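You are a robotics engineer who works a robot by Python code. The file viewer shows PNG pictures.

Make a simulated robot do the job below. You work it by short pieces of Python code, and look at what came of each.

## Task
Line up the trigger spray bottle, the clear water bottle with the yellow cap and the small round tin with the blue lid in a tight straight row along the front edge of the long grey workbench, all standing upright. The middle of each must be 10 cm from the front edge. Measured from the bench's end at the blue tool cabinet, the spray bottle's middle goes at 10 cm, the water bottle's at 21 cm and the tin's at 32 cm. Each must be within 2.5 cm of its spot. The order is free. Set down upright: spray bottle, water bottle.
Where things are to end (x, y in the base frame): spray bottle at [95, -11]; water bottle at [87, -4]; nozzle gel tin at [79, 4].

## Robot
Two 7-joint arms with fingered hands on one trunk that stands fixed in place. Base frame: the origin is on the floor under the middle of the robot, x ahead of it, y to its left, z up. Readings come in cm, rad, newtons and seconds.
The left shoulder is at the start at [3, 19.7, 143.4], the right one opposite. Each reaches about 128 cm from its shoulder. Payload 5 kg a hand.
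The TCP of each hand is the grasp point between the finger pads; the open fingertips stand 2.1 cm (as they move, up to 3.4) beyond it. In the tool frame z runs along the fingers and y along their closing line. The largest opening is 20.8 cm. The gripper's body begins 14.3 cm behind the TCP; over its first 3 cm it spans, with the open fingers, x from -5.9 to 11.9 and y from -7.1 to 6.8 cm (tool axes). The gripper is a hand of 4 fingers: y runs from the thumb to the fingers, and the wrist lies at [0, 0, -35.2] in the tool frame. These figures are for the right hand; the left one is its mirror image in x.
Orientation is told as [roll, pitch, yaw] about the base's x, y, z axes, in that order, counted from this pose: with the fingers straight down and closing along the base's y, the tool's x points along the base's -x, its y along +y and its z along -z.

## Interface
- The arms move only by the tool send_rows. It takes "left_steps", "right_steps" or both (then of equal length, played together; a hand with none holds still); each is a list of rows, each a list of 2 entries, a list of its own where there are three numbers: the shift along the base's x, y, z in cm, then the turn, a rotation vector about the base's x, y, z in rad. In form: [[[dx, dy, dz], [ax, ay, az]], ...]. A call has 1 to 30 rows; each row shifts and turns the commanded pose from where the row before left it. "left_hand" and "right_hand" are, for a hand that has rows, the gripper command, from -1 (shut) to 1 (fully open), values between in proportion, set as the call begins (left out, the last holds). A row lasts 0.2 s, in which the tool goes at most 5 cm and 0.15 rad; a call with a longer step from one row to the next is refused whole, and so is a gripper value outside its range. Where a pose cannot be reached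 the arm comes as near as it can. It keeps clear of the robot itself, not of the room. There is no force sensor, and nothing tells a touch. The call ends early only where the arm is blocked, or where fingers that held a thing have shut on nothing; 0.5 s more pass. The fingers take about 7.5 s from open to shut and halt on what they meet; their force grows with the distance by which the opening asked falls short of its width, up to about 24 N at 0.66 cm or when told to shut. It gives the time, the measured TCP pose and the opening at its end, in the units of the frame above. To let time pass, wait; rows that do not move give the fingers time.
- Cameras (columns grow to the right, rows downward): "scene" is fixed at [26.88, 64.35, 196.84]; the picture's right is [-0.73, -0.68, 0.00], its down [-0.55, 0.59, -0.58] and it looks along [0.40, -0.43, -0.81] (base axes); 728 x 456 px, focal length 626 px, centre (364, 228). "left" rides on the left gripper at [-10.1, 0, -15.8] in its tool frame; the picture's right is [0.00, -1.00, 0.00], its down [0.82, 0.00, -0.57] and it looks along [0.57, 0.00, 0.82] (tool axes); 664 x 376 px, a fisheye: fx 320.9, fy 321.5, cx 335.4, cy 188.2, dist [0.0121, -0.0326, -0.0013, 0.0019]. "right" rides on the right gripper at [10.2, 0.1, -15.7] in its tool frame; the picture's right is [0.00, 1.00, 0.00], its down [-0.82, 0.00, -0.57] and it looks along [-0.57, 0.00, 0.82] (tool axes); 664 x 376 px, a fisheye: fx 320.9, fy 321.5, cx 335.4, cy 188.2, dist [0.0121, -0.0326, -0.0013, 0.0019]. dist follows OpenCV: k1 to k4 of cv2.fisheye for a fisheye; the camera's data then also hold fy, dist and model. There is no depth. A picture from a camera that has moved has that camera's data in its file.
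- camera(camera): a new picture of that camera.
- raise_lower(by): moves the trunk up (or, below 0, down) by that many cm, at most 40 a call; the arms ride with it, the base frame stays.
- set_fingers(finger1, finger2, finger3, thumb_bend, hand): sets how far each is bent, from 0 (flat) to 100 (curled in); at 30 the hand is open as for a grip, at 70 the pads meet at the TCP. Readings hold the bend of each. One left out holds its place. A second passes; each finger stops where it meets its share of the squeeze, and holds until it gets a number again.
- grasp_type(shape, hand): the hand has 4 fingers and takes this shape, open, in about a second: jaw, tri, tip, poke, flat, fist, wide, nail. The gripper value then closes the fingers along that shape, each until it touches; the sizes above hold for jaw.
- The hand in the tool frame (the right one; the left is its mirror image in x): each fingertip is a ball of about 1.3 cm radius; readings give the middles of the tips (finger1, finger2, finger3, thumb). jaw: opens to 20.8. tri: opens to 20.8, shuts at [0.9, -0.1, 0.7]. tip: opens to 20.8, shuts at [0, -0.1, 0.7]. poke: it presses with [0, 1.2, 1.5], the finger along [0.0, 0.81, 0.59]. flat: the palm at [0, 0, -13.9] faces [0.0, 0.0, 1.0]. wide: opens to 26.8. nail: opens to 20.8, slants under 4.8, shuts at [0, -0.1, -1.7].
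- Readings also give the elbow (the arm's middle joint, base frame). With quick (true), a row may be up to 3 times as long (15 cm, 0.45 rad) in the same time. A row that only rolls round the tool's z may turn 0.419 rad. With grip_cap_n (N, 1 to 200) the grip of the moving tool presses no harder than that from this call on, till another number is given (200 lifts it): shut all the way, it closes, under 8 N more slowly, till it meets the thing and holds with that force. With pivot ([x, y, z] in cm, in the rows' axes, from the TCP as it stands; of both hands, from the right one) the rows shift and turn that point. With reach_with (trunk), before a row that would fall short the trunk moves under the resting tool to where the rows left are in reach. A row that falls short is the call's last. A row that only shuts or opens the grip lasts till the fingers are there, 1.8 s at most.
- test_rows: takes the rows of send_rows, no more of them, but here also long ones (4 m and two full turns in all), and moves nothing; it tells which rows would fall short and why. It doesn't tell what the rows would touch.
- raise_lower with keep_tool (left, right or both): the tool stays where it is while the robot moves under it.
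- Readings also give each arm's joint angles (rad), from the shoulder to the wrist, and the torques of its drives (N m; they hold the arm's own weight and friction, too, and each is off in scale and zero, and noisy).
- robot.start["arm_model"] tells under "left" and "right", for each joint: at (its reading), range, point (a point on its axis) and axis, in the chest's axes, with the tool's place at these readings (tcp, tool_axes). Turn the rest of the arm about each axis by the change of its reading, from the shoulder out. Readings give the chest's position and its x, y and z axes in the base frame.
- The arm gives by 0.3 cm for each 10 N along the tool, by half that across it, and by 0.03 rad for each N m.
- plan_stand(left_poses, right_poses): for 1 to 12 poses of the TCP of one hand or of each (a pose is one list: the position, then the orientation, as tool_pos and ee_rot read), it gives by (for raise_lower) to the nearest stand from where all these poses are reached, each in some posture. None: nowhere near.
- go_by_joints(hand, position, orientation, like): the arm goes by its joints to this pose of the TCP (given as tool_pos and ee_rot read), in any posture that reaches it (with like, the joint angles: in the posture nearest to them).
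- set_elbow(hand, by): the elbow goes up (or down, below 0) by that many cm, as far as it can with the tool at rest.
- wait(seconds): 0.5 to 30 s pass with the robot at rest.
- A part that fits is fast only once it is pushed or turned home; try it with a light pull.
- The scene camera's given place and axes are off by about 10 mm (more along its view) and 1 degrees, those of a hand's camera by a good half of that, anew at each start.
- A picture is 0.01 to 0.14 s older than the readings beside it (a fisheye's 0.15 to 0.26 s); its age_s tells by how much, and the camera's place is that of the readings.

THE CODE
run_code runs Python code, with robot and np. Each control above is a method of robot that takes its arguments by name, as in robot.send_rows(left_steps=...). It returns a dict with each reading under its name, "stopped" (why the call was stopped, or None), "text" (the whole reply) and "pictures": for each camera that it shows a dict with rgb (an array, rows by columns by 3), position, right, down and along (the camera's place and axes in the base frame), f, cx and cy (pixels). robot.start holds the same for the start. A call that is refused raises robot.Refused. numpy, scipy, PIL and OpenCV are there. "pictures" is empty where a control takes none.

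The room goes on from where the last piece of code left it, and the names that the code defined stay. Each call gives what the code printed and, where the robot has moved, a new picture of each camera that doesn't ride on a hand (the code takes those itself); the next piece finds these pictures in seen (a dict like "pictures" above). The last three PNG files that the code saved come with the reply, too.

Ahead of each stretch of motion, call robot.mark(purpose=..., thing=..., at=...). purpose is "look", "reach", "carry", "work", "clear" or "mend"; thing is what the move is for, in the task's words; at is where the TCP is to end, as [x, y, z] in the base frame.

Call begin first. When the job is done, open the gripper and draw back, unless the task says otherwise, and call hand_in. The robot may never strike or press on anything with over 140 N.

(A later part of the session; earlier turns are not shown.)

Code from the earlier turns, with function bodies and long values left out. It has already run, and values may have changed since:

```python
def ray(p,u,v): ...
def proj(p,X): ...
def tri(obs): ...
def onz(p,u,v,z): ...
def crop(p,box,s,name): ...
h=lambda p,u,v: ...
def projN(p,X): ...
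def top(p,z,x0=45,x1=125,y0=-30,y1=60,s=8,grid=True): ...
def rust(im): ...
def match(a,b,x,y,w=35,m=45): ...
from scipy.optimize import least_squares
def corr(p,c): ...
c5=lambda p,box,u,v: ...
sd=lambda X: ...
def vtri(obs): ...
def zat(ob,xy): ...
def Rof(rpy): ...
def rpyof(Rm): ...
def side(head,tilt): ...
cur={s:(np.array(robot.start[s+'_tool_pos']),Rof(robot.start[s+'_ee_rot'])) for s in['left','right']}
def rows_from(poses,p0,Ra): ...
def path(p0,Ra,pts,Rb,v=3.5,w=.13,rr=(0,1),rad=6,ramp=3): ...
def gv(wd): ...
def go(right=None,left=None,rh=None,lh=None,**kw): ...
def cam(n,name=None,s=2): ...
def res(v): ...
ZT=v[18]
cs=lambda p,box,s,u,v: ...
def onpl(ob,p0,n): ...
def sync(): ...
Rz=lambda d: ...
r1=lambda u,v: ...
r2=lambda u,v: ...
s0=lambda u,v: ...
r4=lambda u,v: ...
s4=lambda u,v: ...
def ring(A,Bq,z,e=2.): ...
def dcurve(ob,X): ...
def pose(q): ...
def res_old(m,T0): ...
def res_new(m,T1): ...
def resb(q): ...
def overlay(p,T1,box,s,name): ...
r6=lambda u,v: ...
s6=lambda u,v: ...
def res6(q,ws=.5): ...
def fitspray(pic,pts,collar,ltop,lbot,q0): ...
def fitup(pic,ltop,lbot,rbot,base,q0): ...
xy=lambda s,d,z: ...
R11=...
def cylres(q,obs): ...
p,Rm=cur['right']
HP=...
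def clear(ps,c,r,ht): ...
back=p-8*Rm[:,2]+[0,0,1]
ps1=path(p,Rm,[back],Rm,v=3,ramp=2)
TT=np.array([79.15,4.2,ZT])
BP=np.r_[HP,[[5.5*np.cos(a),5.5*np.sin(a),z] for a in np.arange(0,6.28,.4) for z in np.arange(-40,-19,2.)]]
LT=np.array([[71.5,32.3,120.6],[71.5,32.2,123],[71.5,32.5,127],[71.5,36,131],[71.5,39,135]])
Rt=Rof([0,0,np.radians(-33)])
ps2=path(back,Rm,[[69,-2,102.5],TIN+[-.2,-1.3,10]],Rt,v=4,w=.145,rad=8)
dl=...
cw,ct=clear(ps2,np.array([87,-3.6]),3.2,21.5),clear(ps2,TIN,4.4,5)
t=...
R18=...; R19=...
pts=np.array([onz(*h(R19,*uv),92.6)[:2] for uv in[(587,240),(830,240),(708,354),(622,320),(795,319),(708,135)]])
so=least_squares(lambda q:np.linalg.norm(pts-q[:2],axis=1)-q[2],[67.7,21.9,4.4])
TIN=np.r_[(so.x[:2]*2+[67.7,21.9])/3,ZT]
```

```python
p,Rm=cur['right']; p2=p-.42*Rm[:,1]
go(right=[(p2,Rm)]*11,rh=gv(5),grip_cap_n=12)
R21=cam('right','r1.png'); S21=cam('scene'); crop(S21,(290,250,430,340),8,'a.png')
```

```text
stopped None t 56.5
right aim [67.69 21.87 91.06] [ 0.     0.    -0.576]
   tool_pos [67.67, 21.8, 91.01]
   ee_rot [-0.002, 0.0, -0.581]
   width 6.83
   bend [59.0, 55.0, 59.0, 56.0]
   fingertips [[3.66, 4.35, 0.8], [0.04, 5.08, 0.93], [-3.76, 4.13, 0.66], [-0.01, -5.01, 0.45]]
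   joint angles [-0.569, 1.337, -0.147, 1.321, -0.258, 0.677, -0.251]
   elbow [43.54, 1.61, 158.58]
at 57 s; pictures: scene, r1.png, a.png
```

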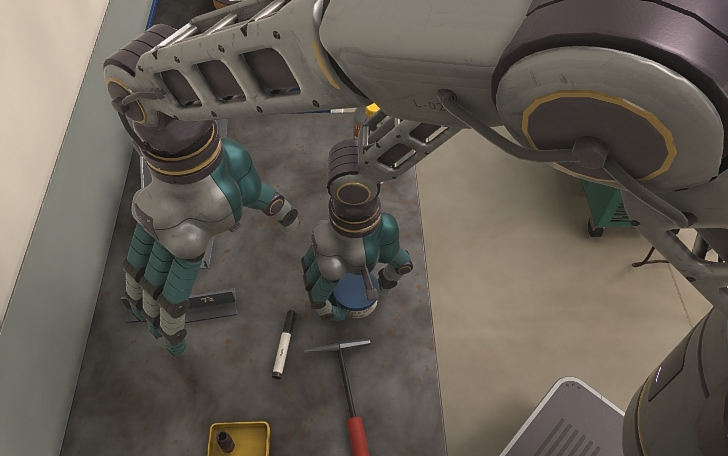

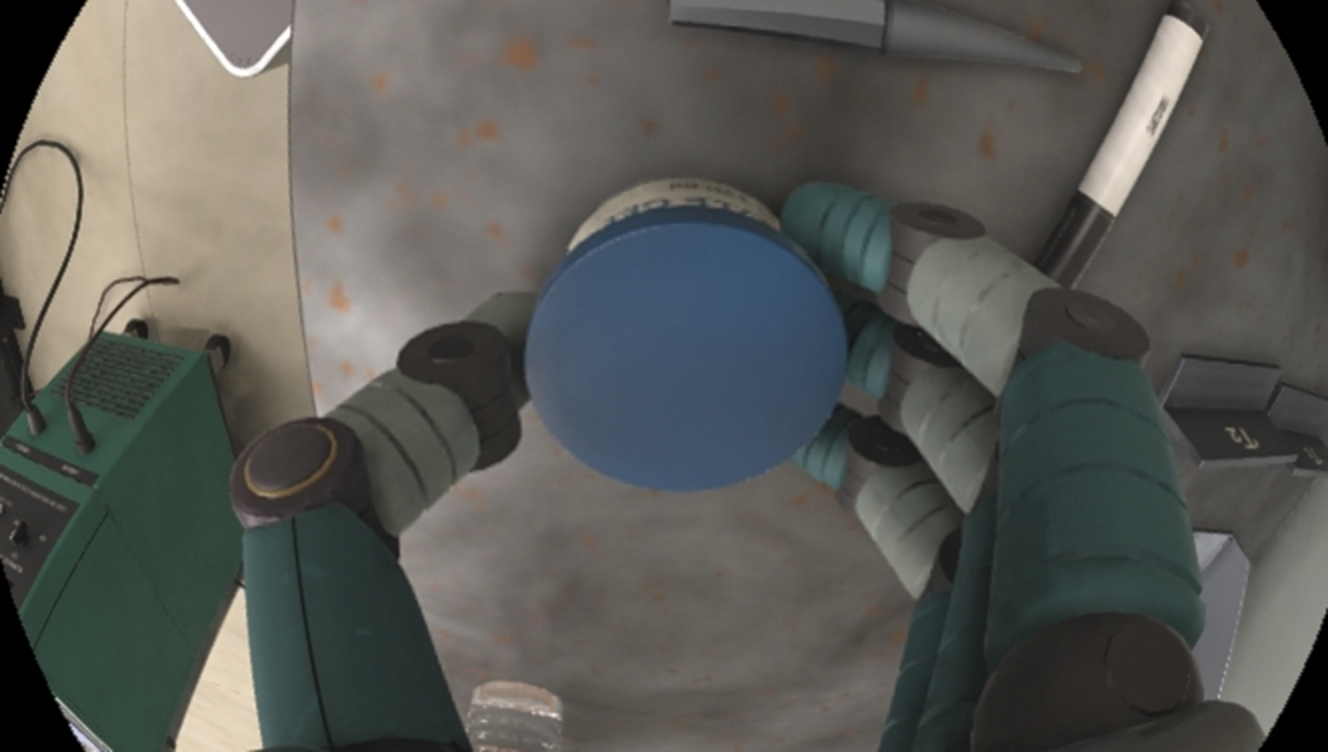

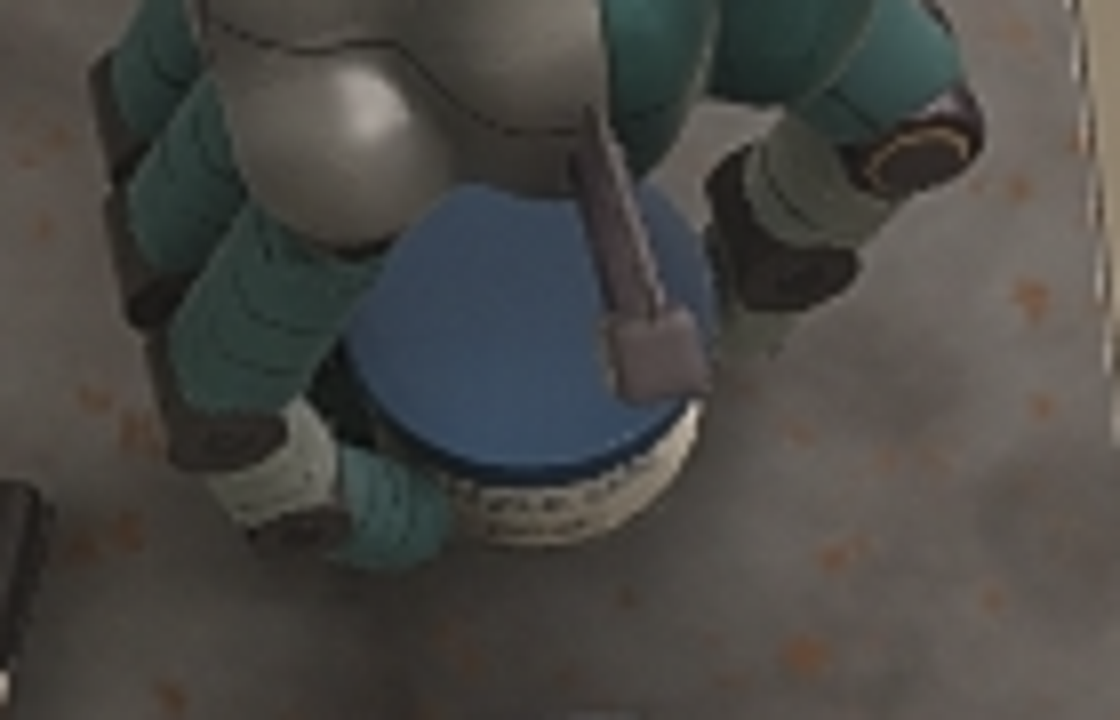

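```python
pts=np.array([onz(*h(R21,*uv),92.6)[:2] for uv in[(526,360),(848,360),(686,491),(686,222)]])
so=least_squares(lambda q:np.linalg.norm(pts-q[:2],axis=1)-q[2],[67.7,21.9,4.4]); print(so.x)
p,Rm=cur['right']; tgt=p+np.r_[np.array([79.15,4.2])-so.x[:2],0]
robot.mark(purpose='carry',thing='tin with the blue lid',at=tgt.round(1).tolist())
go(right=path(p,Rm,[p+[0,0,2.8],tgt+[0,0,2.8],tgt+[0,0,.8]],Rm,v=2.4,rad=2.5))
R22=cam('right','r1.png')
```

```text
[68.3066598  22.2047828   4.53115045]
stopped None t 59.6
right aim [78.53  3.87 91.86] [ 0.     0.    -0.576]
   tool_pos [78.46, 3.71, 91.94]
   ee_rot [-0.006, -0.003, -0.581]
   width 6.83
   bend [59.0, 55.0, 59.0, 56.0]
   fingertips [[3.66, 4.35, 0.8], [0.04, 5.08, 0.93], [-3.76, 4.13, 0.66], [-0.01, -5.01, 0.45]]
   joint angles [-0.304, 1.274, -0.145, 1.237, -0.307, 0.744, -0.499]
   elbow [48.02, -10.37, 157.03]
at 60 s; pictures: scene, r1.png
```

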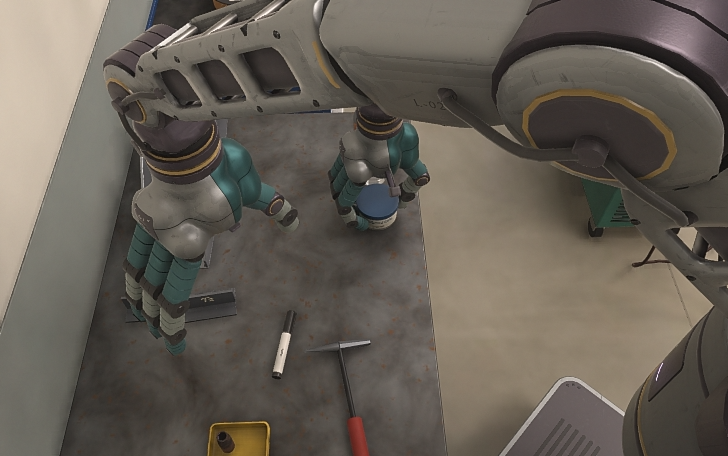

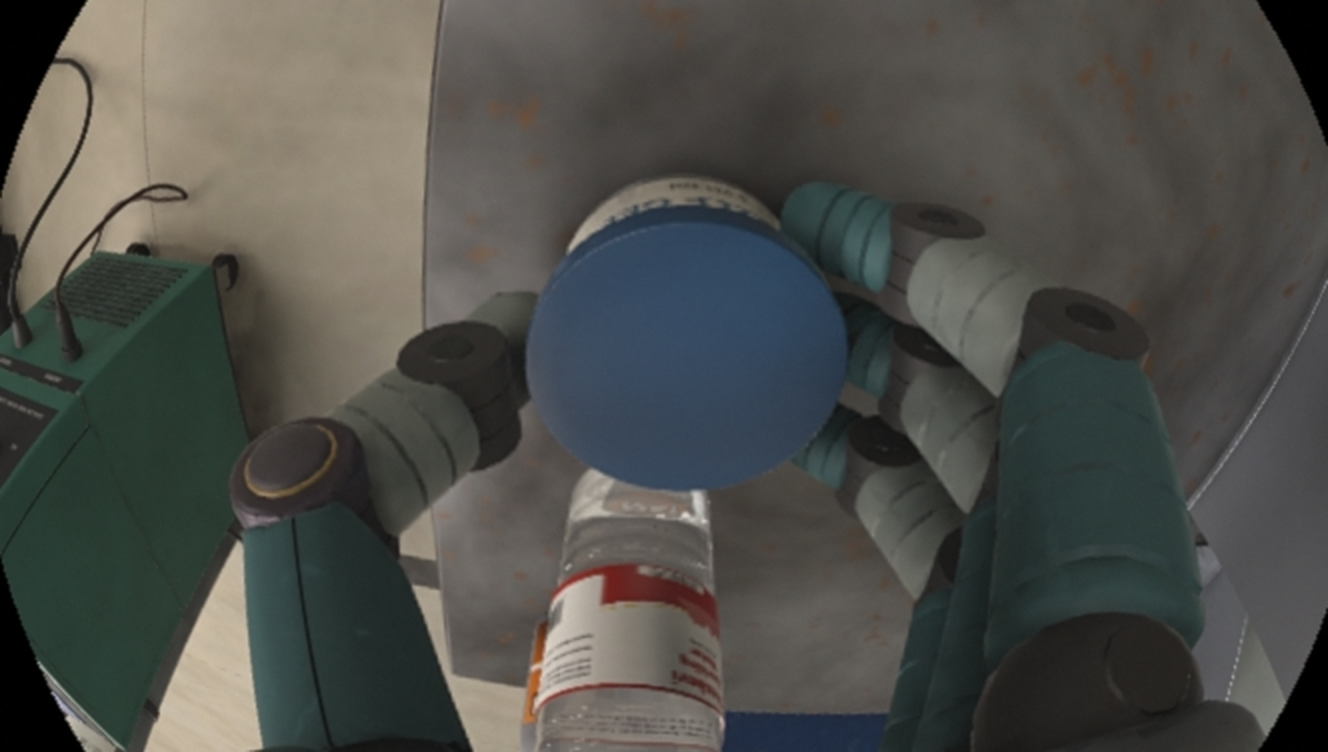

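```python
p,Rm=cur['right']
go(right=[(p+[.15,.2,-.45],Rm),(p+[.2,.25,-.8],Rm),(p+[.2,.25,-.98],Rm)])
p,Rm=cur['right']; end=np.array([61,1,108.])
robot.mark(purpose='clear',thing='tin with the blue lid',at=end.tolist())
go(right=[(p,Rm)]*8+path(p,Rm,[p+[-.2,.15,8],end],Rm,v=3.5,rad=4),rh=gv(13.5))
R23=cam('right','r1.png'); S23=cam('scene'); crop(S23,(300,90,460,250),6,'a.png'); L23=cam('left','b.png')
```

```text
stopped None t 60.4
right aim [78.73  4.12 90.88] [ 0.     0.    -0.576]
   tool_pos [78.68, 4.01, 90.95]
   ee_rot [-0.001, -0.003, -0.58]
   width 6.83
   bend [59.0, 55.0, 59.0, 56.0]
   fingertips [[3.66, 4.35, 0.8], [0.04, 5.08, 0.93], [-3.76, 4.13, 0.66], [-0.01, -5.01, 0.45]]
   joint angles [-0.3, 1.293, -0.143, 1.22, -0.307, 0.738, -0.499]
   elbow [48.44, -10.2, 156.43]
stopped None t 66.3
right aim [ 61.   1. 108.] [ 0.     0.    -0.576]
   tool_pos [61.01, 1.0, 107.94]
   ee_rot [0.0, -0.003, -0.579]
   width 13.06
   bend [44.0, 44.0, 44.0, 45.0]
   fingertips [[3.69, 7.96, 0.82], [0.0, 7.97, 0.9], [-3.69, 8.04, 0.83], [0.01, -8.22, 0.59]]
   joint angles [-0.49, 0.799, -0.211, 1.894, -0.328, 0.599, -0.374]
   elbow [36.58, -14.53, 177.59]
at 66 s; pictures: scene, r1.png, a.png, b.png
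```

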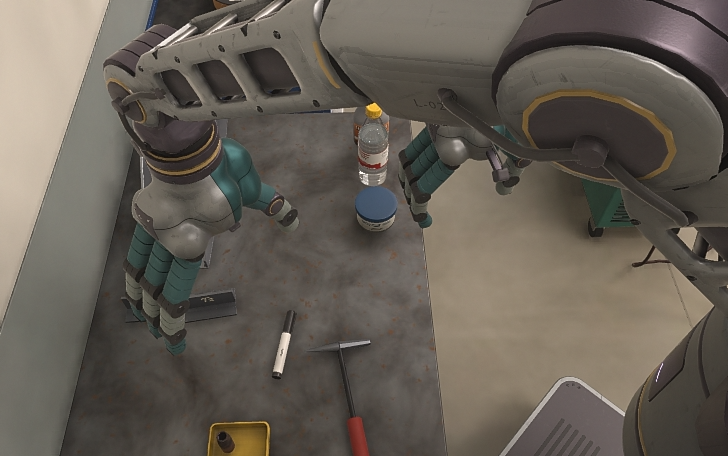

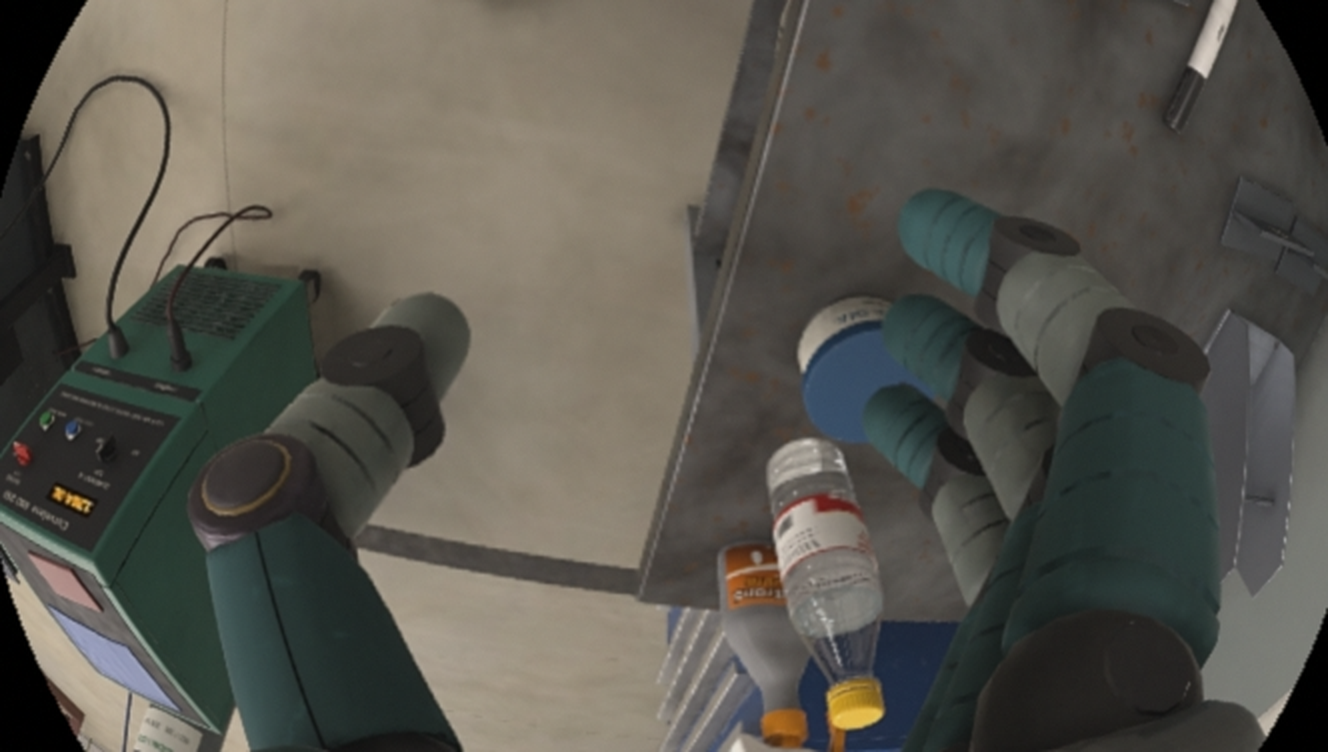

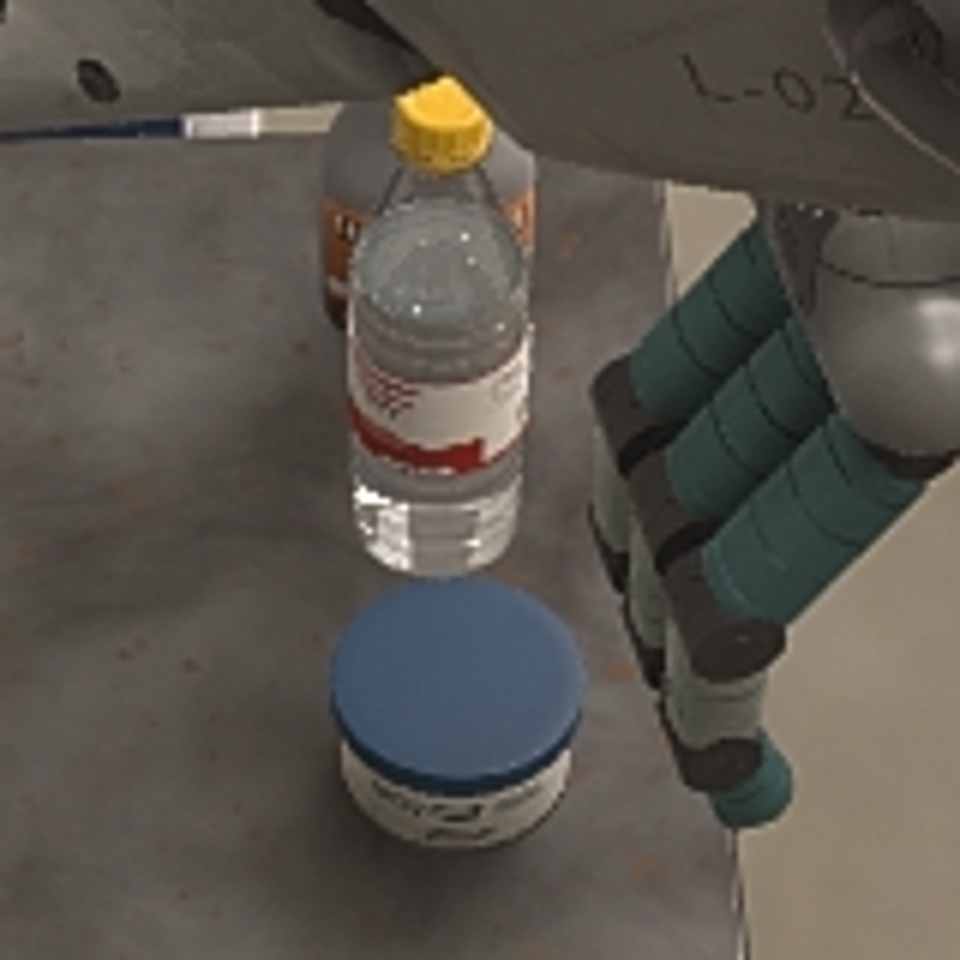

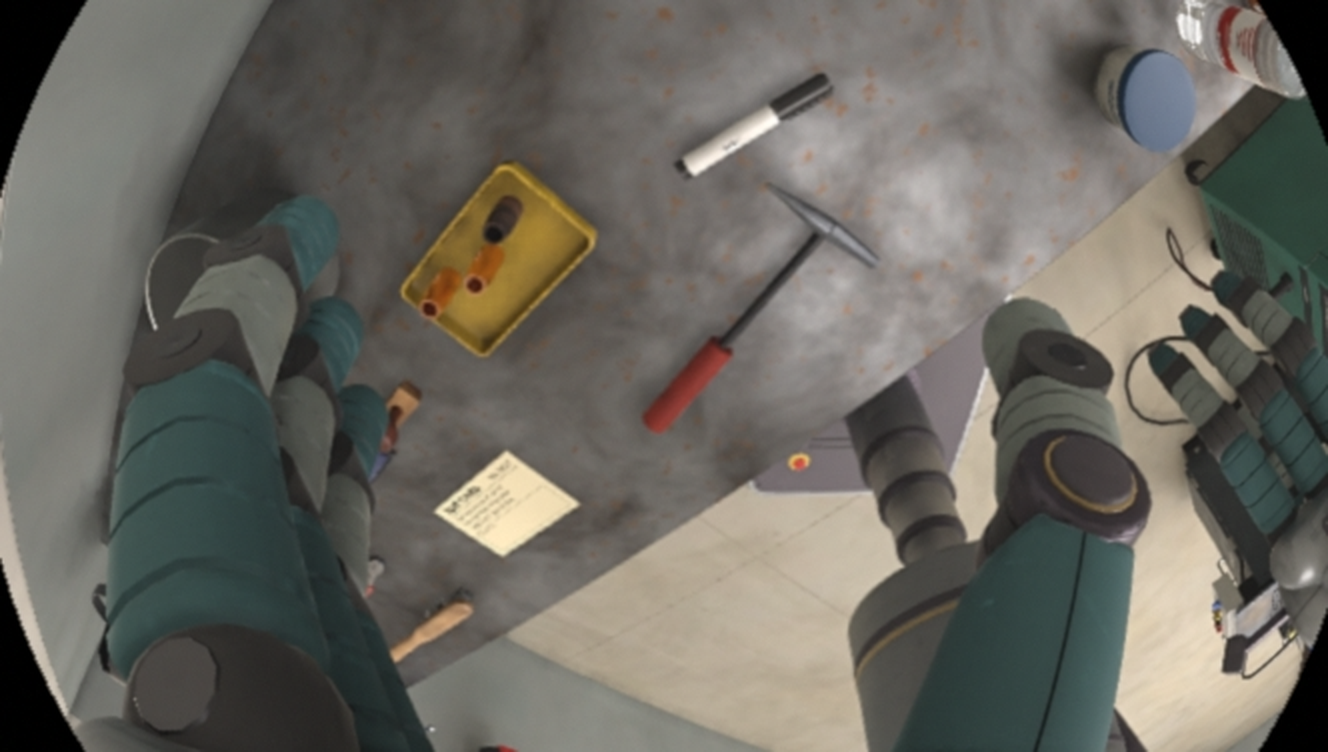

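```python
s23=lambda u,v:cs(S23,(300,90),6,u,v)
print('corner',onz(*h(R23,641,600),ZT))
t=tri([s23(459,677),h(L23,1162,100)]); print('tin',t,sd(t[0]))
t=tri([s23(444,103),h(R23,856,711)]); print('water cap',t,sd(t[0]),'base front',onz(*s23(437,577),ZT))
c=vtri([h(R23,784,727),h(R18,876,35),h(R11,731,5)]); print('spray collar',c,sd(c), onz(*h(R23,784,727),ZT+17))
```

```text
corner [ 94.15 -24.2   87.86]
tin (array([79.02,  4.24, 92.72]), [0.04, 0.04]) [31.8  9.9]
water cap (array([ 87.38,  -3.6 , 108.61]), [0.23, 0.23]) [20.3 10.2] base front [85.2  -1.46 87.86]
spray collar [ 94.82374851 -11.48873565] [9.5 9.9] [ 94.19 -10.97 104.86]
at 66 s; pictures: none, as the robot has not moved
```

Request:
hand_in()

```text
Handed in.
```

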